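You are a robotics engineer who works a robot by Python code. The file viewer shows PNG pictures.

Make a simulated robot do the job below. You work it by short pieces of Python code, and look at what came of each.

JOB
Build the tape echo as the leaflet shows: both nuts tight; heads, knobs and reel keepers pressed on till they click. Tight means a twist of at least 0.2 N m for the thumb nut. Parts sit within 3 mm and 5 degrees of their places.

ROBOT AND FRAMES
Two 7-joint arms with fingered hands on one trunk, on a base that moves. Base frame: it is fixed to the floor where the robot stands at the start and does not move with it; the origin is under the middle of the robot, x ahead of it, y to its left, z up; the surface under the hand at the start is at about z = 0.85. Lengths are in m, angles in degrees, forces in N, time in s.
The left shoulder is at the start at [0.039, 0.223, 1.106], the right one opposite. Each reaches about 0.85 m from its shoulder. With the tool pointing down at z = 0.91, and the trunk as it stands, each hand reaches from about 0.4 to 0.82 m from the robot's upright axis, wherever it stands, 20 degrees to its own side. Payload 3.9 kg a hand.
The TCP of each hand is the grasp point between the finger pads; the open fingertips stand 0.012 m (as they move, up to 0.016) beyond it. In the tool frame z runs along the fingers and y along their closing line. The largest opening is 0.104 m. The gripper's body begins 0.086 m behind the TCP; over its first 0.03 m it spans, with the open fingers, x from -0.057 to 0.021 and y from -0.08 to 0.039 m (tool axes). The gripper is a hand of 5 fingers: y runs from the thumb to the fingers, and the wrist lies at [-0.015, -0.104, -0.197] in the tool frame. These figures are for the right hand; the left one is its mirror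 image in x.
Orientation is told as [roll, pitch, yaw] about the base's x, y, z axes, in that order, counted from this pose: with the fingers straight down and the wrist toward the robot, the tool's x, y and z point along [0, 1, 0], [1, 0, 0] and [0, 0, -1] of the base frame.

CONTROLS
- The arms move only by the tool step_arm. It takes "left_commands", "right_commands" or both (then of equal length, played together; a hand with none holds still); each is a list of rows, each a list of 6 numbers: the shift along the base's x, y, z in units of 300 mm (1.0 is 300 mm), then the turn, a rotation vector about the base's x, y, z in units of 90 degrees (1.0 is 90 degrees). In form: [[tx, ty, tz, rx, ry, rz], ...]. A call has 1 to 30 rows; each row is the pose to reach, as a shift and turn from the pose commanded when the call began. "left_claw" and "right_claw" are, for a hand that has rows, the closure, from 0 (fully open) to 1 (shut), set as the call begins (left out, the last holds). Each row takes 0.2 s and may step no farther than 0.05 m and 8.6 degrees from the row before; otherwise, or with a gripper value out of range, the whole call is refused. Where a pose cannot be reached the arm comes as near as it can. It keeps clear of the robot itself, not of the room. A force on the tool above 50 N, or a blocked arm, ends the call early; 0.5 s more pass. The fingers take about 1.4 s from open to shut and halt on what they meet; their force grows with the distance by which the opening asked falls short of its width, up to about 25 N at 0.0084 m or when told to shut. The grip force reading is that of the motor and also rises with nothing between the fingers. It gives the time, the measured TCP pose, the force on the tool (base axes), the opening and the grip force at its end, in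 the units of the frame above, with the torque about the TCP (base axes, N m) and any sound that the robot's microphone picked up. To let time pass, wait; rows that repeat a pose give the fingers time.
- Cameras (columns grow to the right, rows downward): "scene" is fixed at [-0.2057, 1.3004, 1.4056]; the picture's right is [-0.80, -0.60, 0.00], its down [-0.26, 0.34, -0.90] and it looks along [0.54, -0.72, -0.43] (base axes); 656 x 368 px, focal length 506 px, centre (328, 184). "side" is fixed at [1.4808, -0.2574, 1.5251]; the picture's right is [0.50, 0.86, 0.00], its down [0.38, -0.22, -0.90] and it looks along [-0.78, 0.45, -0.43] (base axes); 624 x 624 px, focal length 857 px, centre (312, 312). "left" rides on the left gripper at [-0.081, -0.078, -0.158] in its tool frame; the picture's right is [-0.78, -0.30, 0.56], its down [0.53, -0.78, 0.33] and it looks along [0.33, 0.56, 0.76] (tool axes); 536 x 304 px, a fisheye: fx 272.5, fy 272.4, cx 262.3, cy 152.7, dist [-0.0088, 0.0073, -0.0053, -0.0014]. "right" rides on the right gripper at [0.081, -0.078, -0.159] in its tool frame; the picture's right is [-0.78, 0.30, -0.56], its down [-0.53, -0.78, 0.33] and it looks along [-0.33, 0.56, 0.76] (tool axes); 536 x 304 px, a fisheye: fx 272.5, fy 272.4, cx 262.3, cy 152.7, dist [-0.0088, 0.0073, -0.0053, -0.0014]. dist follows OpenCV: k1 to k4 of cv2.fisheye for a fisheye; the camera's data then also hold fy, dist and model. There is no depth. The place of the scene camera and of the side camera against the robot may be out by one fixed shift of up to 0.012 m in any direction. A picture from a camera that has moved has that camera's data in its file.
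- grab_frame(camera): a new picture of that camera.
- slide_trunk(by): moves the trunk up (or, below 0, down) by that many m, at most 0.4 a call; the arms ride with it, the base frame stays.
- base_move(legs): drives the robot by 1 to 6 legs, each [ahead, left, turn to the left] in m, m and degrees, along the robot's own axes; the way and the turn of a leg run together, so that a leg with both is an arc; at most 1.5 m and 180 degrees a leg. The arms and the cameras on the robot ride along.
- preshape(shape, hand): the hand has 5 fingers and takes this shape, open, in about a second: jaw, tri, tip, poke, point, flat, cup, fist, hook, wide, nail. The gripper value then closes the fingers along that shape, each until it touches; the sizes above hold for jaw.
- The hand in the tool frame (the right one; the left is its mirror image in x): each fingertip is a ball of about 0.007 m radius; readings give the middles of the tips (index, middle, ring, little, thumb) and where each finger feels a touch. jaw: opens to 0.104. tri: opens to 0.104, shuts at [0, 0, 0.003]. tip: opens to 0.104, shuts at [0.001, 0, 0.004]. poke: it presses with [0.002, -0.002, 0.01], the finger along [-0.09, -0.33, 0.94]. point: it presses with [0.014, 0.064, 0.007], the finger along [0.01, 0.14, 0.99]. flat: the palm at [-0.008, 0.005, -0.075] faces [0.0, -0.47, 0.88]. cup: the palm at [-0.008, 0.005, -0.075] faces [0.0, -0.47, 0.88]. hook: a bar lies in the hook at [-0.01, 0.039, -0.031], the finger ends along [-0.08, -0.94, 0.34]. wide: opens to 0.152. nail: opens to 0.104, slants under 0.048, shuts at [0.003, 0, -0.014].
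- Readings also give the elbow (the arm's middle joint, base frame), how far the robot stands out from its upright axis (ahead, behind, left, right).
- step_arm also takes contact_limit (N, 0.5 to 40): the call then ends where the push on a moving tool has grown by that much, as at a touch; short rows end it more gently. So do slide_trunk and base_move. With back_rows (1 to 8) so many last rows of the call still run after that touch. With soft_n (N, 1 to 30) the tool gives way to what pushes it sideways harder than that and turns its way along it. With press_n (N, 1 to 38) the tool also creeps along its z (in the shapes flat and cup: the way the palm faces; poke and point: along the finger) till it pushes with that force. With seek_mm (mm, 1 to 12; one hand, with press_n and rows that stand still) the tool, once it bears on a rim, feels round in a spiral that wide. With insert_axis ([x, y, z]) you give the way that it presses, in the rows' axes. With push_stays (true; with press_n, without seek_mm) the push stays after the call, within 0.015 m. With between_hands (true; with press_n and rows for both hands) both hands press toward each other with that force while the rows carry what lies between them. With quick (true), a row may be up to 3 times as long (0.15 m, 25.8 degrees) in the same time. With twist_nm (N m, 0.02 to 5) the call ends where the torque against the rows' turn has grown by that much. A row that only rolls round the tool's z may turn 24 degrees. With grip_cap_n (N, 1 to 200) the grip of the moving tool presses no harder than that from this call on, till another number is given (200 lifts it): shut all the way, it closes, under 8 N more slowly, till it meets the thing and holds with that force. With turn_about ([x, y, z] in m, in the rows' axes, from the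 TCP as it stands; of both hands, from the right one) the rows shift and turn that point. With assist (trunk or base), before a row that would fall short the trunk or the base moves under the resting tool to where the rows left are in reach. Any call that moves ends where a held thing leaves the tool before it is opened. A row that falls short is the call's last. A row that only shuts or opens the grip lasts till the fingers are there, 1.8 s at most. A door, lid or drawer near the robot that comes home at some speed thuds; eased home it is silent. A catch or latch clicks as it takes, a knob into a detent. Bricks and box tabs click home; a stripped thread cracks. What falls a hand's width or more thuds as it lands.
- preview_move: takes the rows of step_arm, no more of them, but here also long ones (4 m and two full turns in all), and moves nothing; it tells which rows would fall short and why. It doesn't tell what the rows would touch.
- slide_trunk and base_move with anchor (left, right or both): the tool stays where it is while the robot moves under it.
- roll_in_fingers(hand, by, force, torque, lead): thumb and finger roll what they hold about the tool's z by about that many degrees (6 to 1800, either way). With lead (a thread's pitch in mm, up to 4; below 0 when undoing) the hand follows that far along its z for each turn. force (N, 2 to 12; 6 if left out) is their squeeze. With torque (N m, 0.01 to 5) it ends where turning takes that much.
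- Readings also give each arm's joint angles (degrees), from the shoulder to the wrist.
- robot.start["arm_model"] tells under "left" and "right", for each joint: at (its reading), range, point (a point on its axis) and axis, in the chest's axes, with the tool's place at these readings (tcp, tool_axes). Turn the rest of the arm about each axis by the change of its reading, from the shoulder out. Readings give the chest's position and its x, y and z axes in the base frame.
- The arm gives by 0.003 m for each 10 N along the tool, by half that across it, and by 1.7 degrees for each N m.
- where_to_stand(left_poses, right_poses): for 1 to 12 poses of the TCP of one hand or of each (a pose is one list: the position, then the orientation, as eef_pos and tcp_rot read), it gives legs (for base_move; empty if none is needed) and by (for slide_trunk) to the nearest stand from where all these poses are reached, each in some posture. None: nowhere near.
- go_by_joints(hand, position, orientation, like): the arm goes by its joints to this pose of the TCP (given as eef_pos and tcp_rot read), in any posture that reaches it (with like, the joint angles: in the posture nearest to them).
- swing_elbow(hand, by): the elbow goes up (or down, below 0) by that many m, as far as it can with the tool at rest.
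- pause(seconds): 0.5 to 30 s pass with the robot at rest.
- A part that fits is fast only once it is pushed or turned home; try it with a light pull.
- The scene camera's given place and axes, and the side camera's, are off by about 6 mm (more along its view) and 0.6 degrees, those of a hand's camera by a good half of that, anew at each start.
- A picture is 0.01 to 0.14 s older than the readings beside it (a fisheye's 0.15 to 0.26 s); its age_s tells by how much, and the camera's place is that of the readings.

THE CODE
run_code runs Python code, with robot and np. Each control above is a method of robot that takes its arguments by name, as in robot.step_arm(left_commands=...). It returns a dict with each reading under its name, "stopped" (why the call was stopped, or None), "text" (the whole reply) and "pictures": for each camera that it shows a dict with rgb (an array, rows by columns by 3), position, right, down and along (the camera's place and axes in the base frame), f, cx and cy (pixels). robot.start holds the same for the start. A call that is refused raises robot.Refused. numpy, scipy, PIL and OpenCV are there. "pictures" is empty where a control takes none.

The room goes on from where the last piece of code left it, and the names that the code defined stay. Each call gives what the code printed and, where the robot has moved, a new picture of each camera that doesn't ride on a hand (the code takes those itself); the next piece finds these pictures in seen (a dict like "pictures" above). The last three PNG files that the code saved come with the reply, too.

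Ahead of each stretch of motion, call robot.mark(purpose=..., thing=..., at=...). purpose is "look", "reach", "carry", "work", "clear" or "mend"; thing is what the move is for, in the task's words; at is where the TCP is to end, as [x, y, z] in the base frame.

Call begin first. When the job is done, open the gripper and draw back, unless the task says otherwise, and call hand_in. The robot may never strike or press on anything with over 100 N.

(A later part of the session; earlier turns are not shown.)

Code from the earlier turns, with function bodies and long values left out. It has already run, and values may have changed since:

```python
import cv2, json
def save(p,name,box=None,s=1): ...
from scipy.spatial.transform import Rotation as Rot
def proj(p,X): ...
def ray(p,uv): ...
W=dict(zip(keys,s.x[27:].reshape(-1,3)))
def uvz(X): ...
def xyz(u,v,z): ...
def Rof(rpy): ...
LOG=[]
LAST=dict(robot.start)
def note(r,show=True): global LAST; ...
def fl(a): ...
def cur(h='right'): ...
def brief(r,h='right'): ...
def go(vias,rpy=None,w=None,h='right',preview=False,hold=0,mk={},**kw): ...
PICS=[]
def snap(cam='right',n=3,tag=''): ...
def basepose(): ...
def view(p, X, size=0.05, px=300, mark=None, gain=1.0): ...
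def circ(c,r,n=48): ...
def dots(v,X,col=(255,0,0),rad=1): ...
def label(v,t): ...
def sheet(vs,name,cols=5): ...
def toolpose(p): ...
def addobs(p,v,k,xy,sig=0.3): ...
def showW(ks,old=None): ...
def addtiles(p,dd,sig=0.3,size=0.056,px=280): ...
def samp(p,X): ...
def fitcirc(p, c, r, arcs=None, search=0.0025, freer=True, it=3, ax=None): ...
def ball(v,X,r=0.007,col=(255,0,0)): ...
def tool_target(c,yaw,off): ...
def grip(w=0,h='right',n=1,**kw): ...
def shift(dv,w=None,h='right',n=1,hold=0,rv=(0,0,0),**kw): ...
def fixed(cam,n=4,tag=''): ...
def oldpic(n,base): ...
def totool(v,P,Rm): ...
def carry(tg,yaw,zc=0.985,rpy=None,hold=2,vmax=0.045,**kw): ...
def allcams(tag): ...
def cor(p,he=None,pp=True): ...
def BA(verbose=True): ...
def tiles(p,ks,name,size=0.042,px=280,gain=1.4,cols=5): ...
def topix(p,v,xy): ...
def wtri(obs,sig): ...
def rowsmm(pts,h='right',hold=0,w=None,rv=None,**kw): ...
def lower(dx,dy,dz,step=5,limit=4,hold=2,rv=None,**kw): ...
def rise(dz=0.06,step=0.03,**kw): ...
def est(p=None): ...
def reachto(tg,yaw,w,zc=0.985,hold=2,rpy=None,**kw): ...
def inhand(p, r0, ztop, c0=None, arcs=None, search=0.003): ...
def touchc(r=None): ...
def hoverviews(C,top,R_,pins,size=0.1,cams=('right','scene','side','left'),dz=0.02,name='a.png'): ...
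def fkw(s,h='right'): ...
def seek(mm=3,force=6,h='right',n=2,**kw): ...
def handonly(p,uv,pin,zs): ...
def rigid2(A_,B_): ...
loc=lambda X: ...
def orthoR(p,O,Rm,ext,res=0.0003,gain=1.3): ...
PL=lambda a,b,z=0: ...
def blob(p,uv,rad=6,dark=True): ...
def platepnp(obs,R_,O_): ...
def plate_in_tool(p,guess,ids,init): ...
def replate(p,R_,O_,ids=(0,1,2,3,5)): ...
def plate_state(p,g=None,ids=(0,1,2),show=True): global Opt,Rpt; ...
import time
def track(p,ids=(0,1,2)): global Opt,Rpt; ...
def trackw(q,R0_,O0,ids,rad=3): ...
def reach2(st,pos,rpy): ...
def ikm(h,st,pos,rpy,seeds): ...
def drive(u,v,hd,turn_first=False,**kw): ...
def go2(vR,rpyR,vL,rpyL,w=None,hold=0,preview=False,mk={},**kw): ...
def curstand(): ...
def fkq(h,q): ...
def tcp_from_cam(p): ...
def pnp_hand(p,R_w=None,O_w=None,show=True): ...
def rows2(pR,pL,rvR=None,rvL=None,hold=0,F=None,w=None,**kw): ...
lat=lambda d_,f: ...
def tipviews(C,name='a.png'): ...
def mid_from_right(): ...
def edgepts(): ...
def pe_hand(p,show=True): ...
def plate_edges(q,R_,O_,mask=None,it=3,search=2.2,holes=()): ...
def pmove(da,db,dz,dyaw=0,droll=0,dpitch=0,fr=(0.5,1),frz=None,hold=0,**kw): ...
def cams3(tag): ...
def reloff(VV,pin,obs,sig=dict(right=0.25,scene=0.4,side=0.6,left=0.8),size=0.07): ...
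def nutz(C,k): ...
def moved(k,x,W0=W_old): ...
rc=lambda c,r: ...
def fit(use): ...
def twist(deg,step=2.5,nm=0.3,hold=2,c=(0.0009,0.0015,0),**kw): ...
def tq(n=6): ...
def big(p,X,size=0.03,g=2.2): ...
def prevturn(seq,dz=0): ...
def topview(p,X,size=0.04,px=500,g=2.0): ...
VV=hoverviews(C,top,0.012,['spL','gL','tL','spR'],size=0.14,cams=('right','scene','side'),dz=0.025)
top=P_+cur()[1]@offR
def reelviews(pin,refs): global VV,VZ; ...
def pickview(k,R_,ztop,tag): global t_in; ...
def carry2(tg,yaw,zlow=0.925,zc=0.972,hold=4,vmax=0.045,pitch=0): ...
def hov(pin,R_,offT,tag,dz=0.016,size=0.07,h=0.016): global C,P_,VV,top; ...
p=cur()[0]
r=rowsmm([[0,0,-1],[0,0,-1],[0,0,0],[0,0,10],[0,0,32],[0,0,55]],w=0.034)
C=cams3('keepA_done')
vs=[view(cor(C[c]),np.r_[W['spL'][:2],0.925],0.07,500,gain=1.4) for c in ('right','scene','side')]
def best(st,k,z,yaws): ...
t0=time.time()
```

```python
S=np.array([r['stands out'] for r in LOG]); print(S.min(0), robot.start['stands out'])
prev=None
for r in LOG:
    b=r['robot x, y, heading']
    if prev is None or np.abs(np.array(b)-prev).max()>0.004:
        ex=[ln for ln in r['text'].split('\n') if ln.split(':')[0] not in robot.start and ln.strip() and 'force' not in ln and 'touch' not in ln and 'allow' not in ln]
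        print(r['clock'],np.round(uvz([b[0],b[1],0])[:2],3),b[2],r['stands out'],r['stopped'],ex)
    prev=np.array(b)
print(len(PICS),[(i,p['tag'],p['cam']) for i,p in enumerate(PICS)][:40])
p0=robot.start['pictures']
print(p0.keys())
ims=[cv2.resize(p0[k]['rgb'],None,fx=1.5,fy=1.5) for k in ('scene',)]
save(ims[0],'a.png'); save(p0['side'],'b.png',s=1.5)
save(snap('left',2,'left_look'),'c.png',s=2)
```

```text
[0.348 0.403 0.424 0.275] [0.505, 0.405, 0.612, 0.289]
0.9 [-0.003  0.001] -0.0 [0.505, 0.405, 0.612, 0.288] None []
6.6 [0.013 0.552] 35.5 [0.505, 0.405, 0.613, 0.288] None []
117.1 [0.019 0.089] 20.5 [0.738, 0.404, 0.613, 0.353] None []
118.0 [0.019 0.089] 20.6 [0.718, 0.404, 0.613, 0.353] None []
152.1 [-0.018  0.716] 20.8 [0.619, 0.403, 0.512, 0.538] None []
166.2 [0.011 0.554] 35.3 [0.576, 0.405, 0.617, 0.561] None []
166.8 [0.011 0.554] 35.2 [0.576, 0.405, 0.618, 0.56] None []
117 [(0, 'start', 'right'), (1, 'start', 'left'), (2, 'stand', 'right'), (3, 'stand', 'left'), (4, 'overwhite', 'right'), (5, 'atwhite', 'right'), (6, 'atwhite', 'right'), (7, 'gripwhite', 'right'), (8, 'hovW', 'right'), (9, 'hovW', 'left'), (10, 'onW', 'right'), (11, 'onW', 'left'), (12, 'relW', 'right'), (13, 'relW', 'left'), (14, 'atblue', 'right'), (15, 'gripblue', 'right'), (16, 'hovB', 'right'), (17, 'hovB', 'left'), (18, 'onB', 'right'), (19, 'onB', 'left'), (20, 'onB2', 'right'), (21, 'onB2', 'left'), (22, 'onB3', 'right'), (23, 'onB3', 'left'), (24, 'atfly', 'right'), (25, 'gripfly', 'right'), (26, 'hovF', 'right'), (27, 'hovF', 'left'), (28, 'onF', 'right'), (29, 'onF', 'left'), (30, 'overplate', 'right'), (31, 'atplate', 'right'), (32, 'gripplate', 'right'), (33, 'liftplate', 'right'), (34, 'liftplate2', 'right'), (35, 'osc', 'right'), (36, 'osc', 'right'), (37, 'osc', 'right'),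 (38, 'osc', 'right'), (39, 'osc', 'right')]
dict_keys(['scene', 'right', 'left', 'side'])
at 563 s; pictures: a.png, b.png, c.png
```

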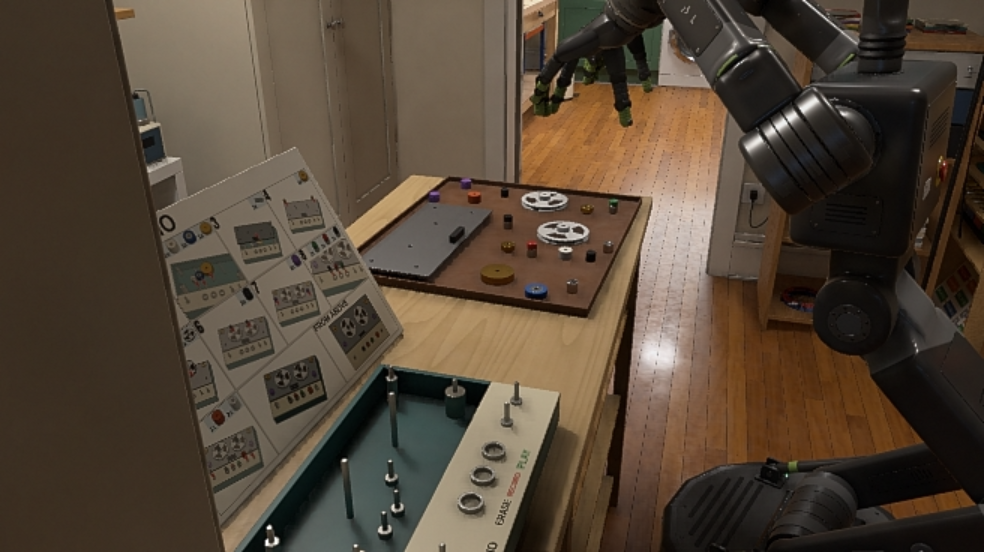

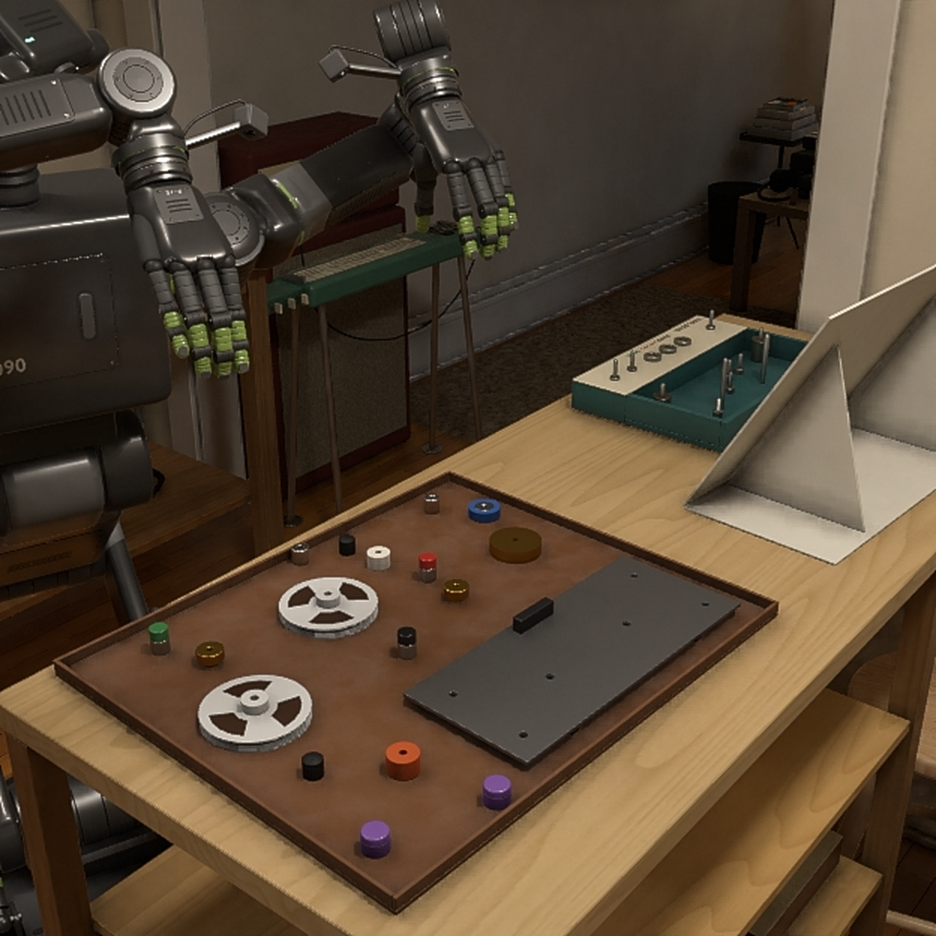

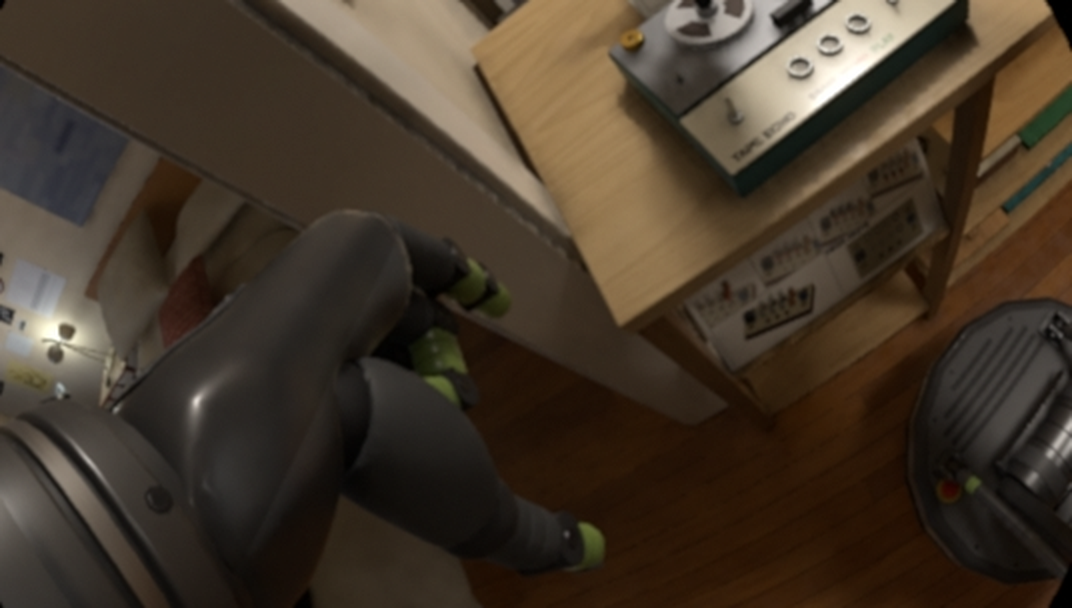

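```python
sd=cor(C['side']); o=uvz(sd['position'])
for uv in [(145,100),(145,20),(100,100),(152,120),(180,170)]:
    d=ray(sd,uv); du=uvz(d)
    print(uv,[np.round(o+du*(v-o[1])/du[1],2) for v in (0.8,1.04,1.2)])
print(np.round(uvz(LAST['left_elbow']),3),np.round(uvz(LAST['left_eef_pos']),3),np.round(uvz(LAST['right_eef_pos']),3))
for st in [(0.011,0.305,45),(0.011,0.32,48),(0.011,0.30,47)]:
    for k,z,ys in [('keepB',0.868,(-35,-20)),('purpA',0.868,(-25,-10)),('purpB',0.868,(-30,-15)),('spR',0.94,(45,55,65)),('spR',0.975,(45,55,65)),('gR',0.915,(35,50,60))]:
        print(st,k,[(y,)+reach2(st,np.r_[W[k][:2],z],[0,0,y])[1:] for y in ys])
```

```text
(145, 100) [array([-0.61,  0.8 ,  1.02]), array([-0.91,  1.04,  0.94]), array([-1.1 ,  1.2 ,  0.89])]
(145, 20) [array([-0.58,  0.8 ,  1.24]), array([-0.87,  1.04,  1.19]), array([-1.07,  1.2 ,  1.16])]
(100, 100) [array([-0.82,  0.8 ,  0.99]), array([-1.14,  1.04,  0.91]), array([-1.36,  1.2 ,  0.86])]
(152, 120) [array([-0.59,  0.8 ,  0.97]), array([-0.88,  1.04,  0.88]), array([-1.07,  1.2 ,  0.82])]
(180, 170) [array([-0.48,  0.8 ,  0.84]), array([-0.76,  1.04,  0.74]), array([-0.94,  1.2 ,  0.67])]
[-0.128  1.089  1.114] [0.189 1.011 1.118] [0.552 0.784 0.989]
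(0.011, 0.305, 45) keepB [(-35, np.float64(0.0), 39), (-20, np.float64(0.0), 45)]
(0.011, 0.305, 45) purpA [(-25, np.float64(0.0), 36), (-10, np.float64(0.0), 32)]
(0.011, 0.305, 45) purpB [(-30, np.float64(0.0), 30), (-15, np.float64(0.0), 23)]
(0.011, 0.305, 45) spR [(45, np.float64(0.0), 15), (55, np.float64(0.0), 18), (65, np.float64(0.0), 20)]
(0.011, 0.305, 45) spR [(45, np.float64(0.0), 14), (55, np.float64(0.0), 17), (65, np.float64(0.0), 20)]
(0.011, 0.305, 45) gR [(35, np.float64(0.0), 28), (50, np.float64(0.0), 33), (60, np.float64(0.0), 36)]
(0.011, 0.32, 48) keepB [(-35, np.float64(0.0), 44), (-20, np.float64(0.0), 49)]
(0.011, 0.32, 48) purpA [(-25, np.float64(0.0), 37), (-10, np.float64(0.0), 30)]
(0.011, 0.32, 48) purpB [(-30, np.float64(0.0), 29), (-15, np.float64(0.0), 19)]
(0.011, 0.32, 48) spR [(45, np.float64(0.0), 23), (55, np.float64(0.0), 26), (65, np.float64(0.0), 28)]
(0.011, 0.32, 48) spR [(45, np.float64(0.0), 23), (55, np.float64(0.0), 26), (65, np.float64(0.0), 28)]
(0.011, 0.32, 48) gR [(35, np.float64(0.0), 34), (50, np.float64(0.0), 40), (60, np.float64(0.0), 42)]
(0.011, 0.3, 47) keepB [(-35, np.float64(0.0), 41), (-20, np.float64(0.0), 46)]
(0.011, 0.3, 47) purpA [(-25, np.float64(0.0), 40), (-10, np.float64(0.0), 34)]
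(0.011, 0.3, 47) purpB [(-30, np.float64(0.0), 35), (-15, np.float64(0.0), 25)]
(0.011, 0.3, 47) spR [(45, np.float64(0.0), 17), (55, np.float64(0.0), 20), (65, np.float64(0.0), 22)]
(0.011, 0.3, 47) spR [(45, np.float64(0.0), 17), (55, np.float64(0.0), 20), (65, np.float64(0.0), 22)]
(0.011, 0.3, 47) gR [(35, np.float64(0.0), 30), (50, np.float64(0.0), 35), (60, np.float64(0.0), 37)]
at 563 s; pictures: none, as the robot has not moved
```

```python
def arc(u,v,hd,**kw):
    x,y,h0=basepose(); dw=xyz(u,v,0)-[x,y,0]; th=hd-h0
    s=np.sinc(np.radians(th)/2/np.pi)
    dl=Rot.from_euler('z',-(h0+th/2),degrees=True).apply(dw)/s
    r=note(robot.base_move(legs=[[float(dl[0]),float(dl[1]),float(th)]],**kw)); brief(r); print('   stand',np.round(curstand(),3)); return r
tg=tool_target(np.r_[W['keepB'][:2],0.8678],-20,[0.0,0.001,0])
robot.mark(purpose='reach',thing='second reel keeper',at=fl(tg))
r=arc(0.011,0.31,47)
print(np.round(uvz(cur()[0]),3),r['right_joint angles'])
p0=cur()[0]
go([np.r_[tg[:2],0.95],tg],[0,0,-20],preview=True,mk=dict(rspan=(0.03,0.85),blend=0.06))
```

```text
t 565.3 stopped: None | pos [0.2456, 0.7721, 0.9889] rot [0.0, -0.2, 52.1] F [0.3, 0.2, 0.7] T [0.05, 0.02, -0.02] w 0.034 g 0.0
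   stand [1.10e-02 3.14e-01 4.71e+01]
[0.495 0.642 0.989] [104.1, 4.6, -86.9, 75.5, -117.1, 80.8, -112.2]
24 rows; every row is in reach
right fingertips at the last pose, as now bent (base frame): [[0.721, 0.045, 0.864], [0.715, 0.029, 0.864], [0.68, 0.025, 0.923], [0.674, 0.015, 0.93], [0.672, 0.054, 0.865]]
at 565 s; pictures: scene, side
```

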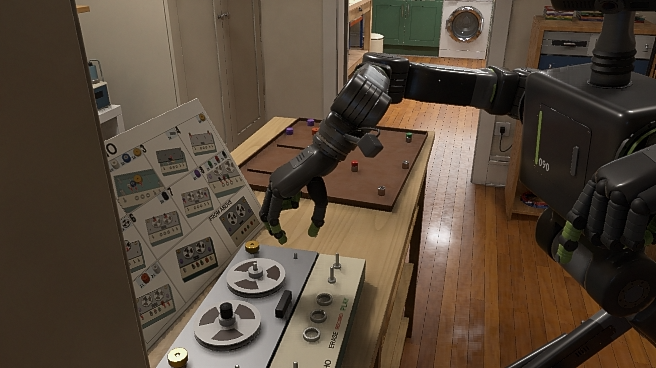

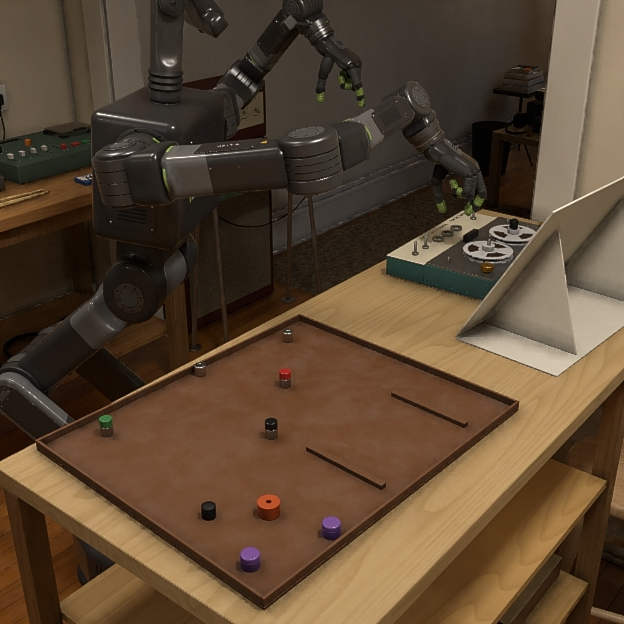

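```python
r=go([np.r_[tg[:2],0.95],tg],[0,0,-20],hold=4,mk=dict(rspan=(0.03,0.85),blend=0.06)); print(r['right_joint angles'],r.get('right_touch'))
t=pickview('keepB',0.0087,0.870,'keepB_around')
```

```text
t 571.7 stopped: None | pos [0.6958, 0.0462, 0.868] rot [0.0, -0.1, -20.1] F [-0.1, 0.3, 0.2] T [0.01, 0.0, 0.0] w 0.034 g 0.1
   extra {'left_mean force': [0.15, 0.06, 0.05], 'right_mean force': [0.0, -0.08, 0.18], "right joints allow a turn about the tool's z of": [90.0, -30.0]}
[90.5, 96.7, -92.2, 79.6, -120.0, 60.9, -119.7] None
top centre [0.6985 0.0442 0.87  ] r 8.76 e 0.06 in tool [-0.1  3.1 -3.9]
est [0.6957 0.0458 0.8671]
at 572 s; pictures: scene, side, a.png
```

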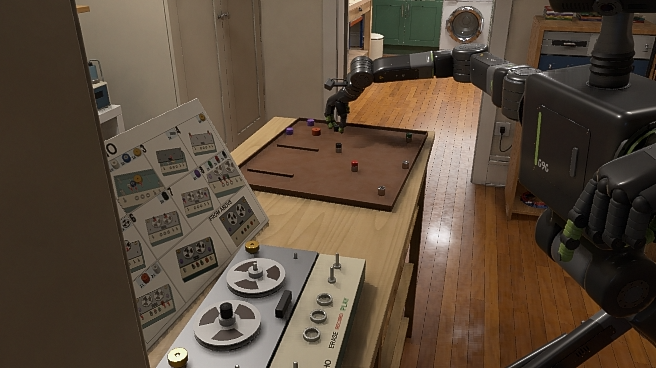

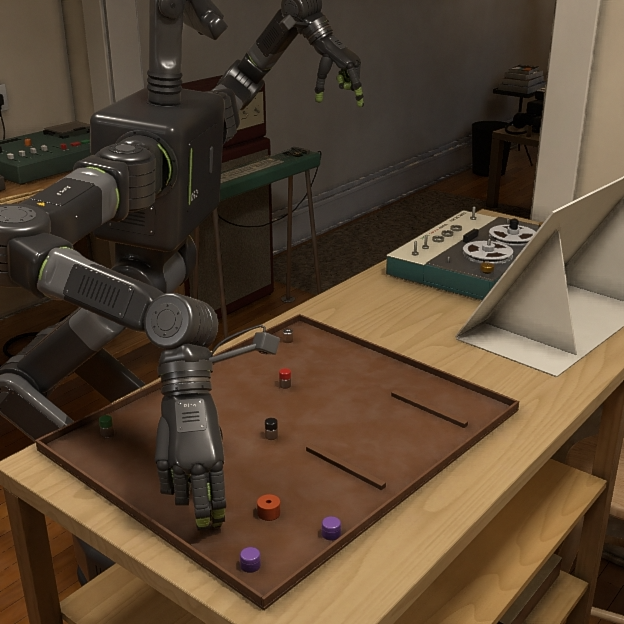

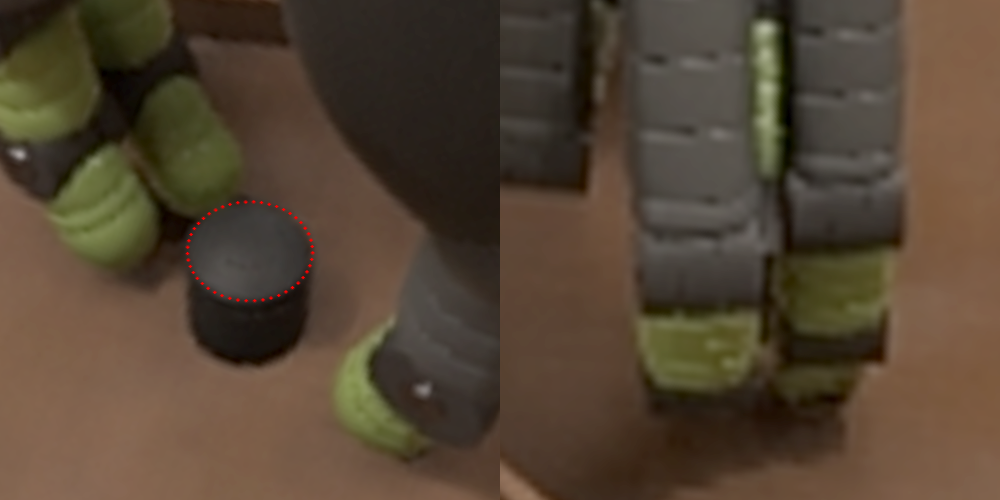

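```python
d=Rof([0,0,-20])@np.array([0,2.2,-0.7])
r=rowsmm([d],hold=6,w=0,grip_cap_n=11); print(r['right_fingertips'],r.get('right_touch'),touchc(r))
t=pickview('keepB',0.0087,0.870,'keepB_grip')
```

```text
t 573.5 stopped: None | pos [0.6979, 0.0452, 0.8676] rot [0.0, -0.1, -20.1] F [-1.3, 0.2, -0.2] T [-0.01, 0.01, -0.01] w 0.01 g 7.3
   extra {'left_mean force': [0.05, -0.01, 0.15], 'right_mean force': [0.14, -0.02, 0.24], 'right_touch': [[0.0052, 0.0084, 0.0029], [-0.0066, 0.0048, 0.0029], None, None, [0.0003, -0.0081, 0.0037]], "right joints allow a turn about the tool's z of": [90.0, -30.0]}
   moved [ 2.1 -1.  -0.4]
[[0.0088, 0.0118, 0.003], [-0.0087, 0.0078, 0.0041], [-0.0252, -0.0072, -0.0604], [-0.0354, -0.0079, -0.065], [-0.0001, -0.0145, 0.003]] [[0.0052, 0.0084, 0.0029], [-0.0066, 0.0048, 0.0029], None, None, [0.0003, -0.0081, 0.0037]] [1.1 0.6 8.8 3.2]
top centre [0.6976 0.0435 0.87  ] r 8.71 e 0.10 in tool [ 0.2  1.1 -3.6]
est [0.6972 0.0444 0.867 ]
at 574 s; pictures: scene, side, a.png
```

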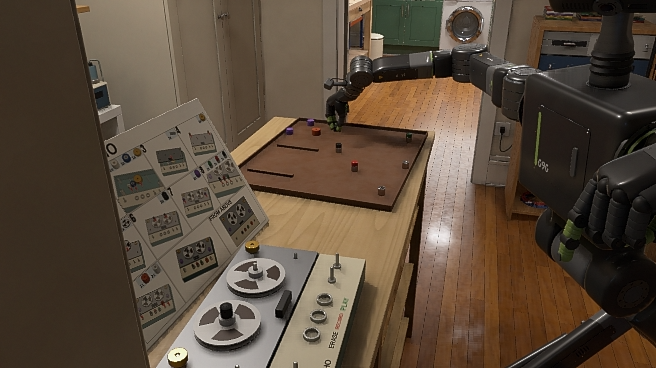

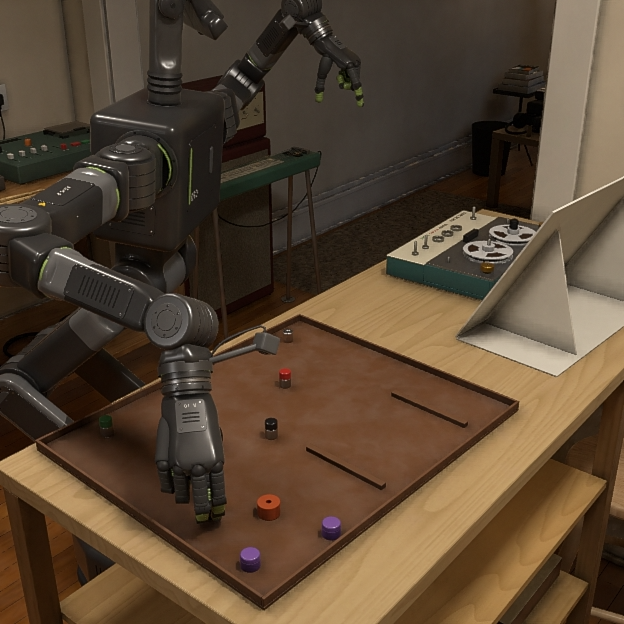

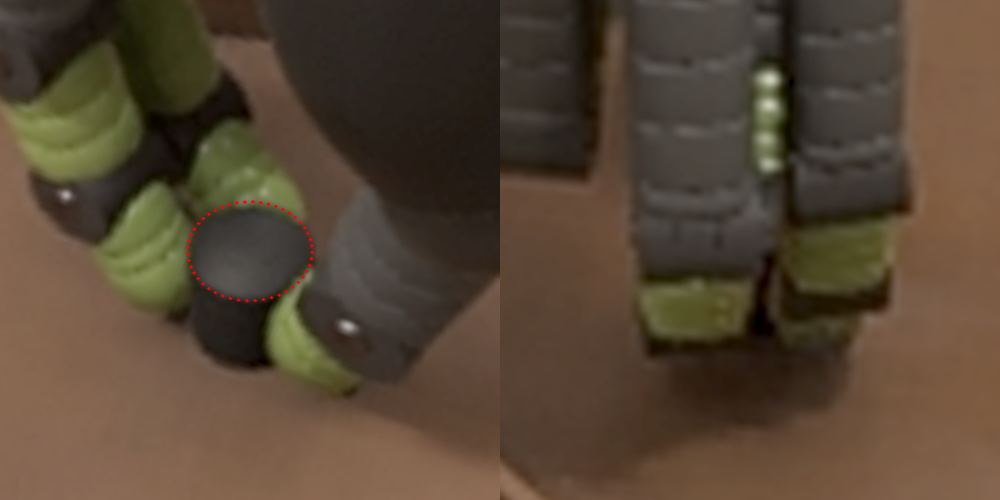

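```python
offK=np.array([0.0003,0.0008,-0.0035])
tg=tool_target(np.r_[W['spR'][:2],0.9645],50,offK)
robot.mark(purpose='carry',thing='second reel keeper',at=fl(np.r_[tg[:2],0.935]))
r=carry2(tg,50); print(r['right_joint angles'],r.get('right_touch'),touchc(r))
hov('spR',0.0087,offK,'keepB_hover')
```

```text
24 rows
t 580.0 stopped: None | pos [0.296, 0.8175, 0.9619] rot [0.1, 0.1, 50.0] F [-0.3, 0.4, 1.5] T [0.0, -0.02, 0.0] w 0.0079 g 7.2
   extra {'left_mean force': [0.2, 0.07, -0.22], 'right_mean force': [0.19, 0.26, -0.26], 'right_touch': [[0.0064, 0.0074, 0.0033], [-0.0063, 0.0051, 0.0045], None, None, [-0.0006, -0.008, 0.0028]], "right joints allow a turn about the tool's z of": [40.0, -30.0]}
[99.6, -0.7, -84.0, 56.8, -120.6, 75.4, -123.0] [[0.0064, 0.0074, 0.0033], [-0.0063, 0.0051, 0.0045], None, None, [-0.0006, -0.008, 0.0028]] [1.1 0.5 8.7 3.5]
tcp [0.2963 0.8162 0.9614] top [0.2966 0.817  0.9649] pin-top [  0.8   0.9 -32.2]
at 580 s; pictures: scene, side, a.png
```

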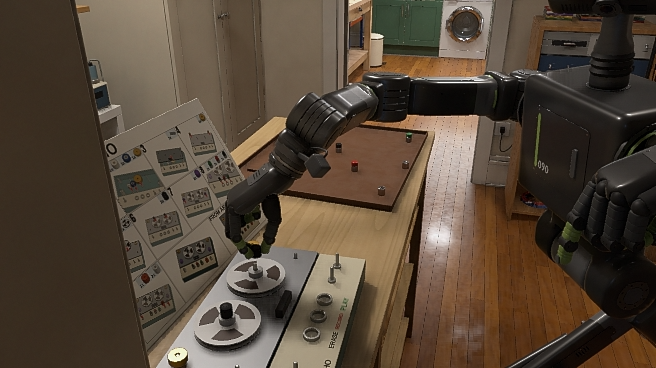

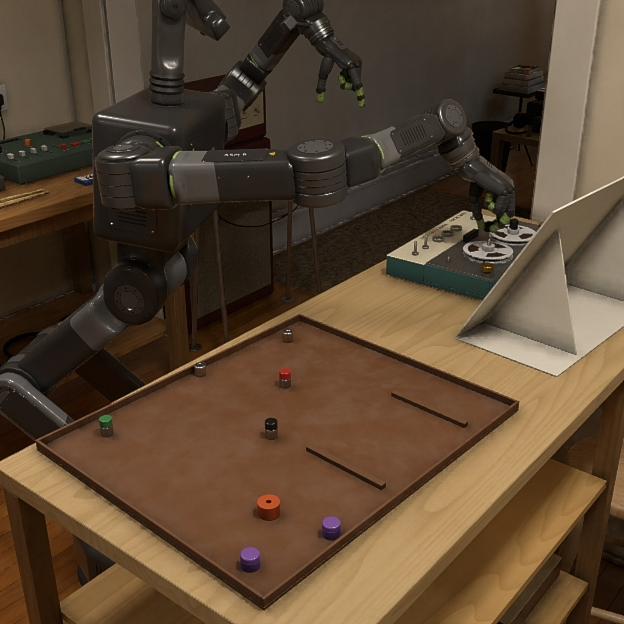

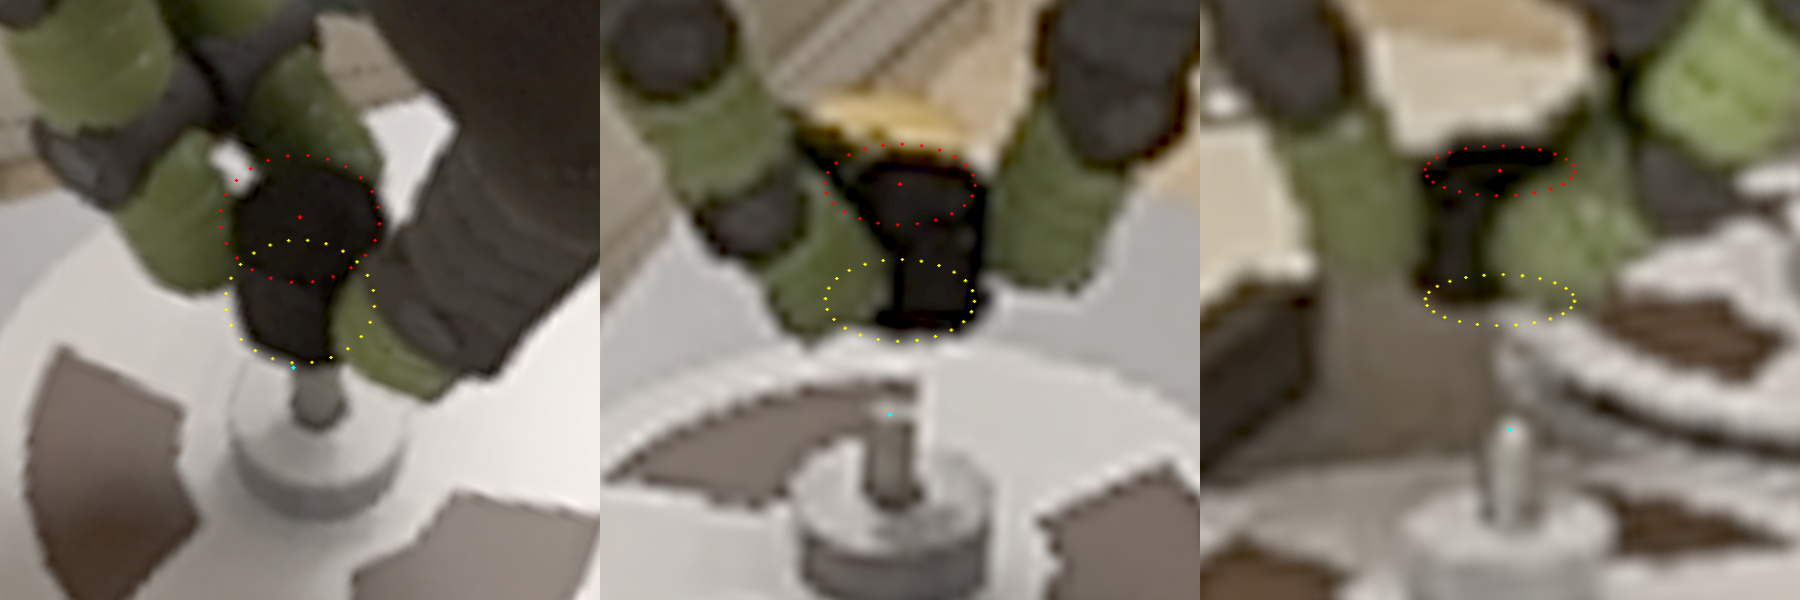

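```python
off=reloff(VV,W['spR'],{'right':((307,222),(316,363)),'scene':((315,194),(289,411)),'side':((290,168),(311,425))})
```

```text
part top [0.2944 0.8182 0.9651] res px [[2.92, 4.64], [-10.37, -3.97], [5.64, -10.21]] sd [0.33 0.21 0.37] offset [  2.94  -0.25 -32.34]
at 580 s; pictures: none, as the robot has not moved
```

```python
VZ={}
for k in ('right','scene','side'):
    v=view(cor(C[k]),top-[0,0,0.02],0.055,660,gain=2.4); VZ[k]=v
    for x in range(30,660,100): cv2.line(v['rgb'],(x,0),(x,8),(255,0,0),1); cv2.line(v['rgb'],(0,x),(8,x),(255,0,0),1)
sheet(list(VZ.values()),'a.png',3)
for k,v in VZ.items(): print(k,np.round(v['right'],2),np.round(v['along'],2),np.round(proj(v,top)),np.round(proj(v,W['spR'])))
```

```text
right [ 0.1  -0.99  0.  ] [ 0.55  0.06 -0.83] [330. 185.] [320. 399.]
scene [-0.68 -0.73  0.  ] [ 0.61 -0.57 -0.55] [330. 127.] [315. 451.]
side [ 0.67  0.74 -0.  ] [-0.69  0.63 -0.34] [329. 103.] [344. 466.]
at 580 s; pictures: a.png
```

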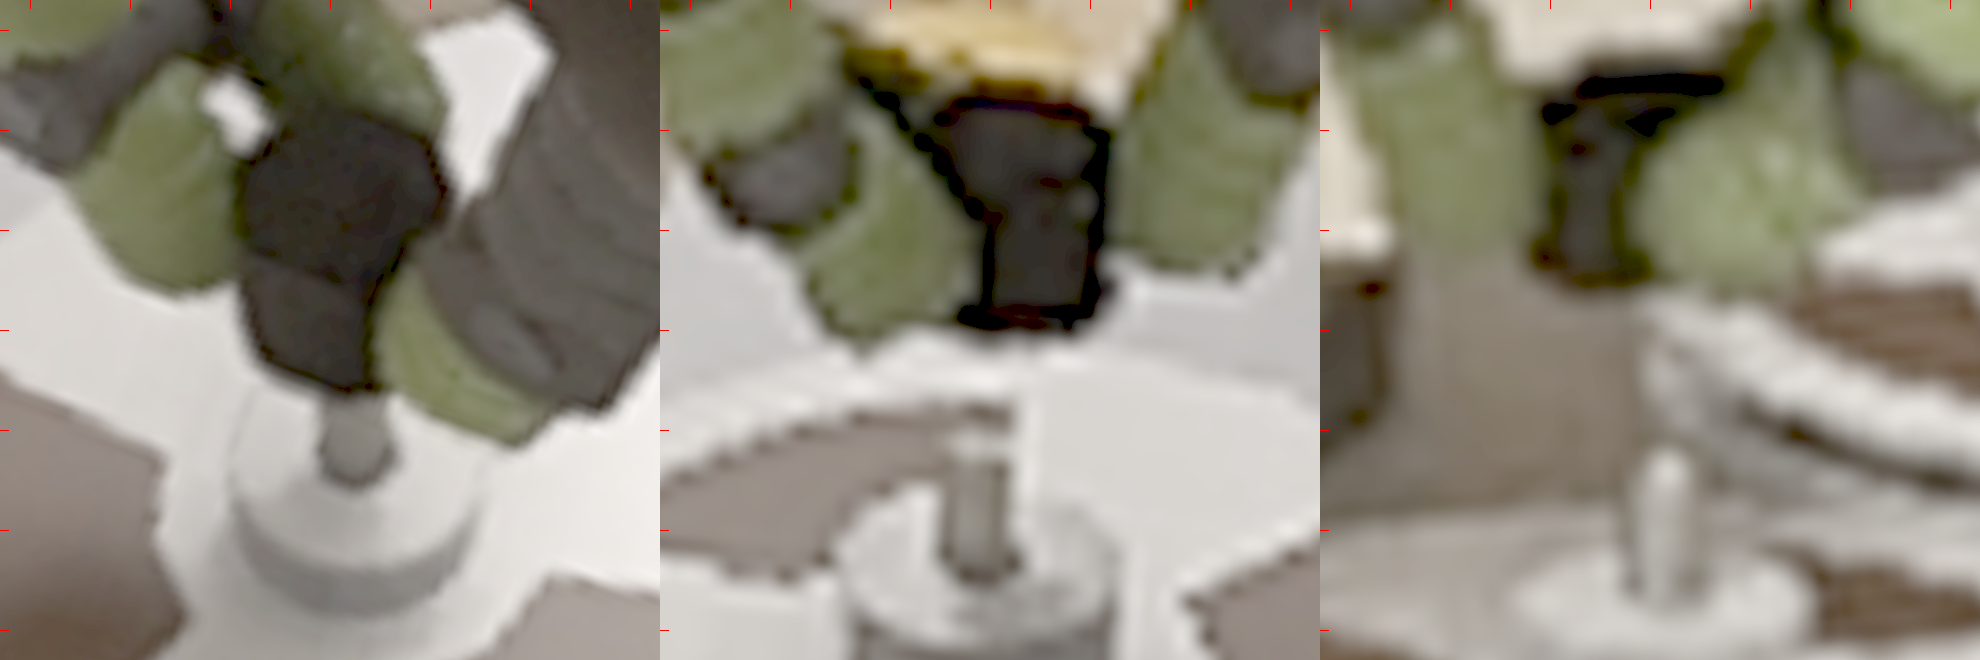

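```python
r=note(robot.pause(seconds=0.5)); brief(r)
hov('spR',0.0087,offK,'keepB_hover2')
print(C['right'].get('age_s'),tcp_from_cam(C['right'])[0])
VZ={}
for k in ('right','scene','side'):
    v=view(cor(C[k]),top-[0,0,0.02],0.055,660,gain=2.4); VZ[k]=v
sheet(list(VZ.values()),'a.png',3)
for k,v in VZ.items(): print(k,np.round(v['right'],2),np.round(v['along'],2),np.round(proj(v,top)),np.round(proj(v,W['spR'])))
tiles(C['right'],['spL','gR','sG','tR','kO'],'b.png')
```

```text
t 580.5 stopped: None | pos [0.2962, 0.8176, 0.9619] rot [0.1, 0.1, 50.0] F [-0.8, 0.3, 0.2] T [0.04, -0.03, 0.0] w 0.0079 g 7.8
   extra {'left_mean force': [-0.19, -0.09, 0.05], 'right_mean force': [0.16, -0.51, -0.14], 'right_touch': [[0.0058, 0.0085, 0.0027], [-0.0059, 0.0051, 0.0038], None, None, [-0.0002, -0.0082, 0.0029]]}
tcp [0.2964 0.8164 0.9614] top [0.2967 0.8172 0.9649] pin-top [  0.6   0.8 -32.1]
0.188 [0.29663751 0.8151227  0.96083105]
right [ 0.1  -0.99  0.  ] [ 0.55  0.06 -0.83] [330. 185.] [322. 400.]
scene [-0.68 -0.73  0.  ] [ 0.61 -0.57 -0.55] [329. 127.] [318. 450.]
side [ 0.67  0.74 -0.  ] [-0.69  0.63 -0.34] [329. 103.] [341. 466.]
at 580 s; pictures: scene, side, a.png, b.png
```

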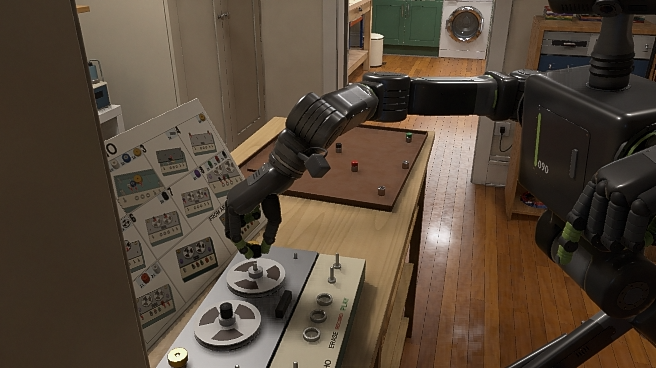

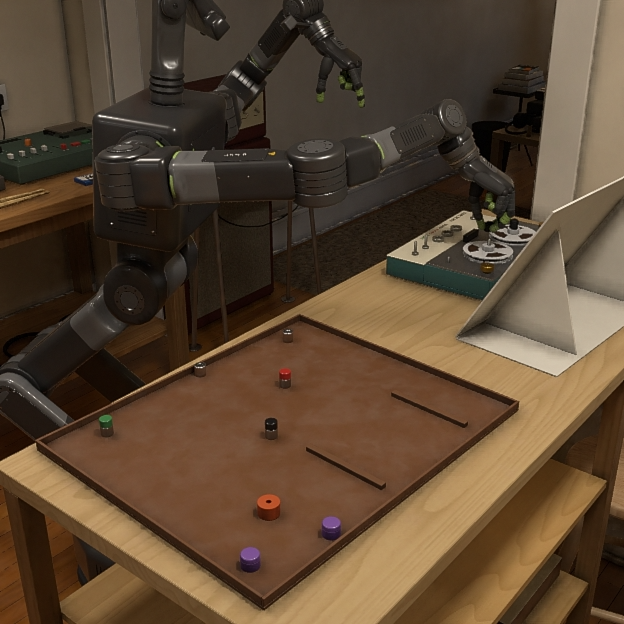

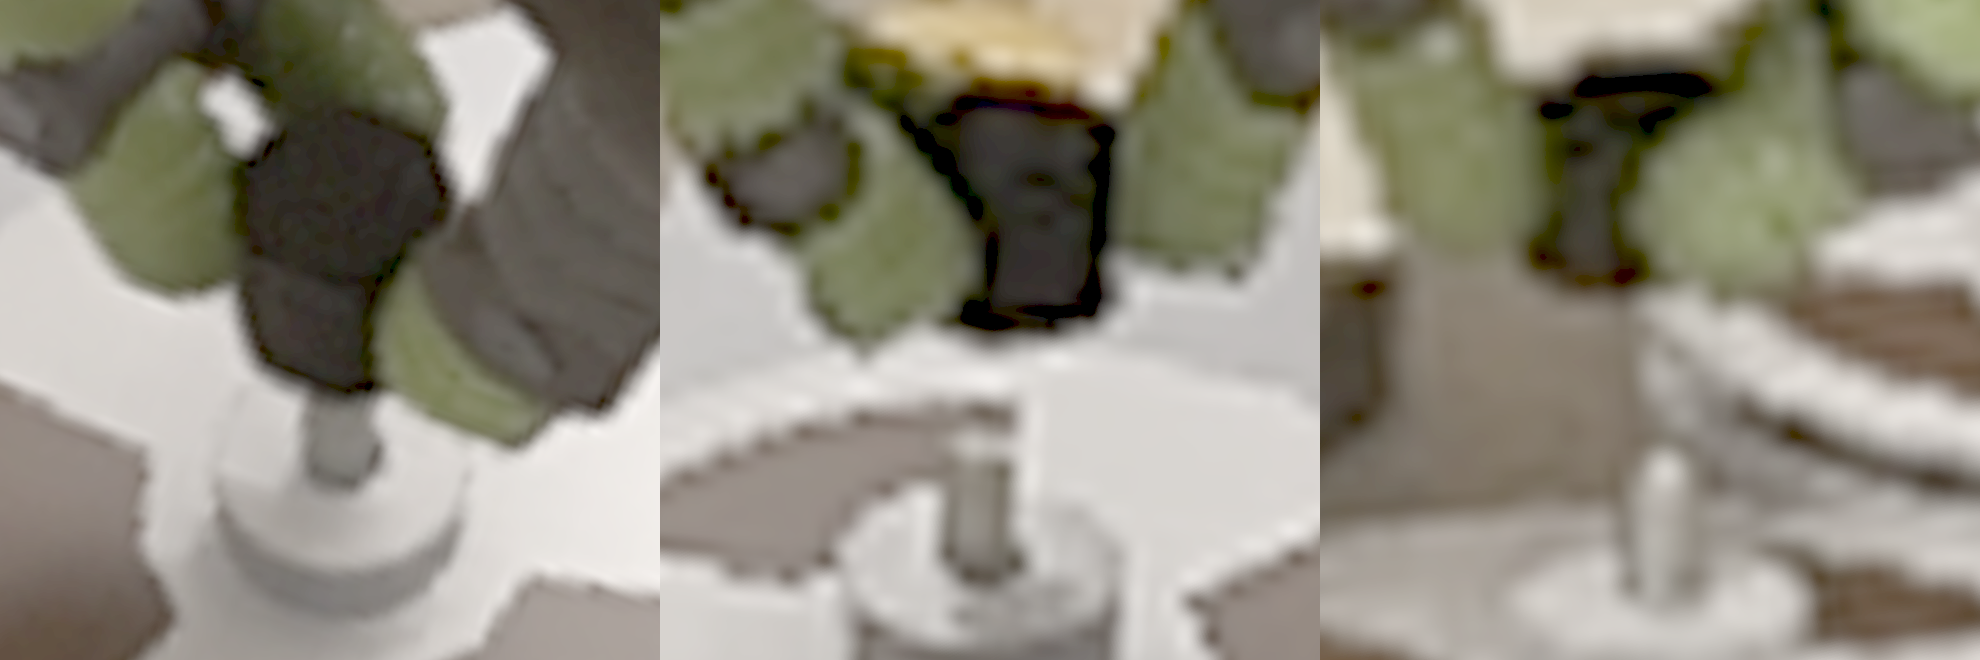

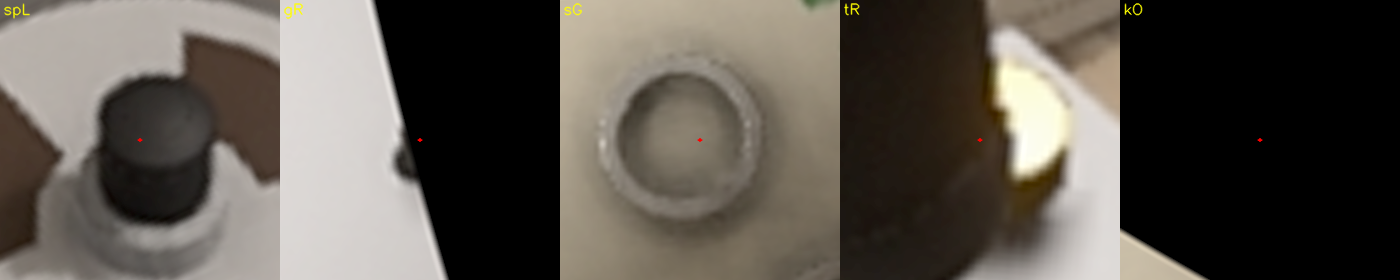

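```python
off=reloff(VZ,W['spR'],{'right':((344,200),(341,392)),'scene':((351,145),(318,447)),'side':((313,103),(342,456))},size=0.05)
dx,dy=off[:2]; H=-off[2]-5.5
r=rowsmm([[dx/2,dy/2,-3],[dx,dy,-7],[dx,dy,-11],[dx,dy,-15],[dx,dy,-18],[dx,dy,-21],[dx,dy,-24],[dx,dy,-H]],hold=2,contact_limit=3)
print(r.get('right_touch'))
hov('spR',0.0087,offK,'keepB_low',dz=0.008)
```

```text
part top [0.2949 0.8172 0.964 ] res px [[1.56, 2.93], [-6.47, -3.24], [2.79, -4.97]] sd [0.33 0.21 0.37] offset [  2.48   0.69 -31.23]
t 582.5 stopped: stopped in row 8 (right hand): the force on the tool changed by as much as was asked; the commanded pose now lies on the row's line, as far along as the tool got | pos [0.3009, 0.8176, 0.9429] rot [0.2, 0.1, 49.9] F [2.2, 0.3, -1.7] T [0.02, -0.03, -0.01] w 0.0069 g 9.4
   extra {'right_touch': [[0.0059, 0.0076, 0.0043], [-0.0035, 0.0051, 0.0053], None, None, [-0.0002, -0.0078, 0.003]], "right joints allow a turn about the tool's z of": [40.0, -30.0], 'stopped in row 8 (right hand)': "the force on the tool changed by as much as was asked; the commanded pose now lies on the row's line, as far along as the tool got"}
   moved [  4.7   0.  -19. ]
[[0.0059, 0.0076, 0.0043], [-0.0035, 0.0051, 0.0053], None, None, [-0.0002, -0.0078, 0.003]]
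tcp [0.3001 0.8174 0.943 ] top [0.3004 0.8182 0.9465] pin-top [ -3.1  -0.2 -13.8]
at 583 s; pictures: scene, side, a.png
```

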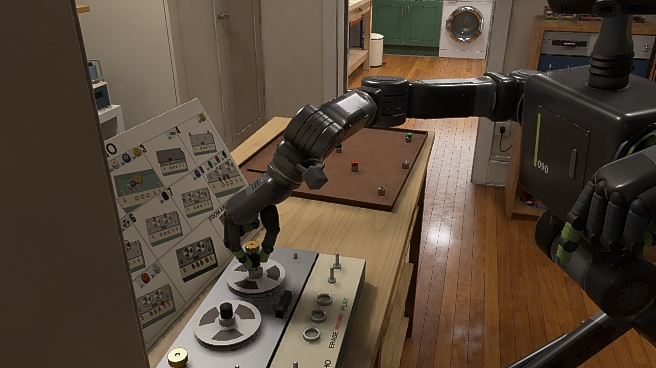

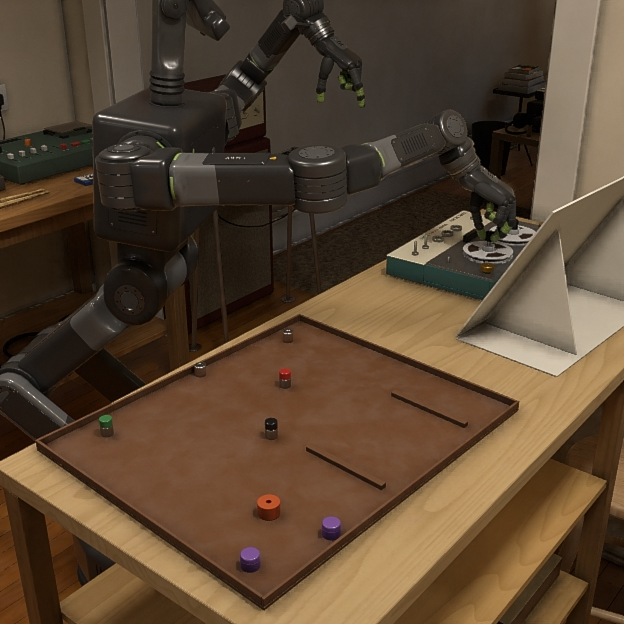

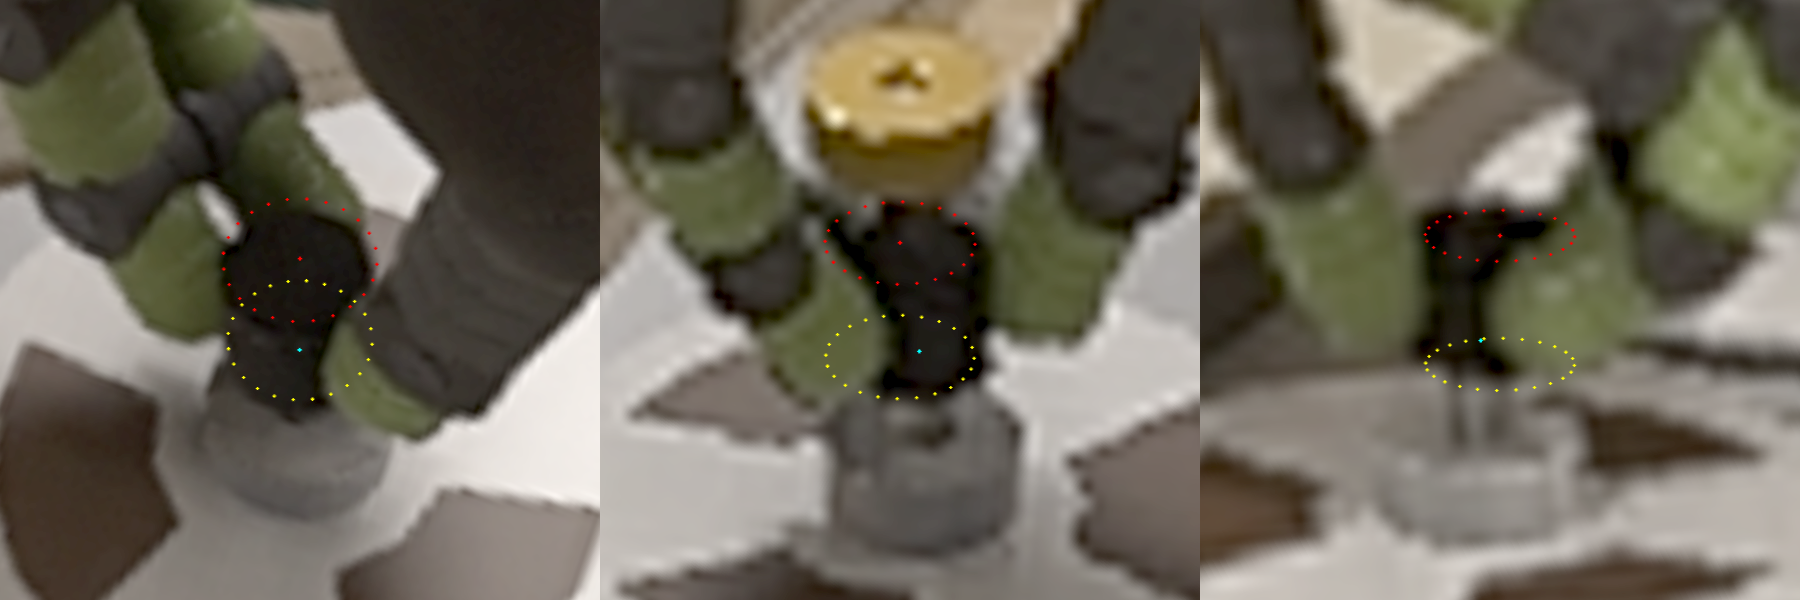

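```python
robot.mark(purpose='work',thing='second reel keeper',at=fl(np.r_[cur()[0][:2],0.932]))
r=rowsmm([[-0.5,-0.3,0]],hold=5,press_n=5)
print(r.get('right_touch'))
hov('spR',0.0087,offK,'keepB_press1',dz=0.008)
```

```text
t 583.9 stopped: None | pos [0.3008, 0.8175, 0.9374] rot [0.1, 0.0, 50.0] F [2.7, -1.4, 1.7] T [-0.01, -0.05, 0.0] w 0.0082 g 11.3
   extra {'left_mean force': [-0.07, -0.21, -0.18], 'right_mean force': [2.77, -0.1, 1.17], 'right_touch': [[0.0055, 0.0082, 0.0034], [-0.0041, 0.0051, 0.0059], None, None, [-0.0003, -0.0096, 0.003]], "right joints allow a turn about the tool's z of": [40.0, -30.0]}
   moved [-0.1 -0.1 -5.5]
[[0.0055, 0.0082, 0.0034], [-0.0041, 0.0051, 0.0059], None, None, [-0.0003, -0.0096, 0.003]]
tcp [0.3004 0.8168 0.9373] top [0.3006 0.8176 0.9408] pin-top [-3.3  0.3 -8.1]
at 584 s; pictures: scene, side, a.png
```

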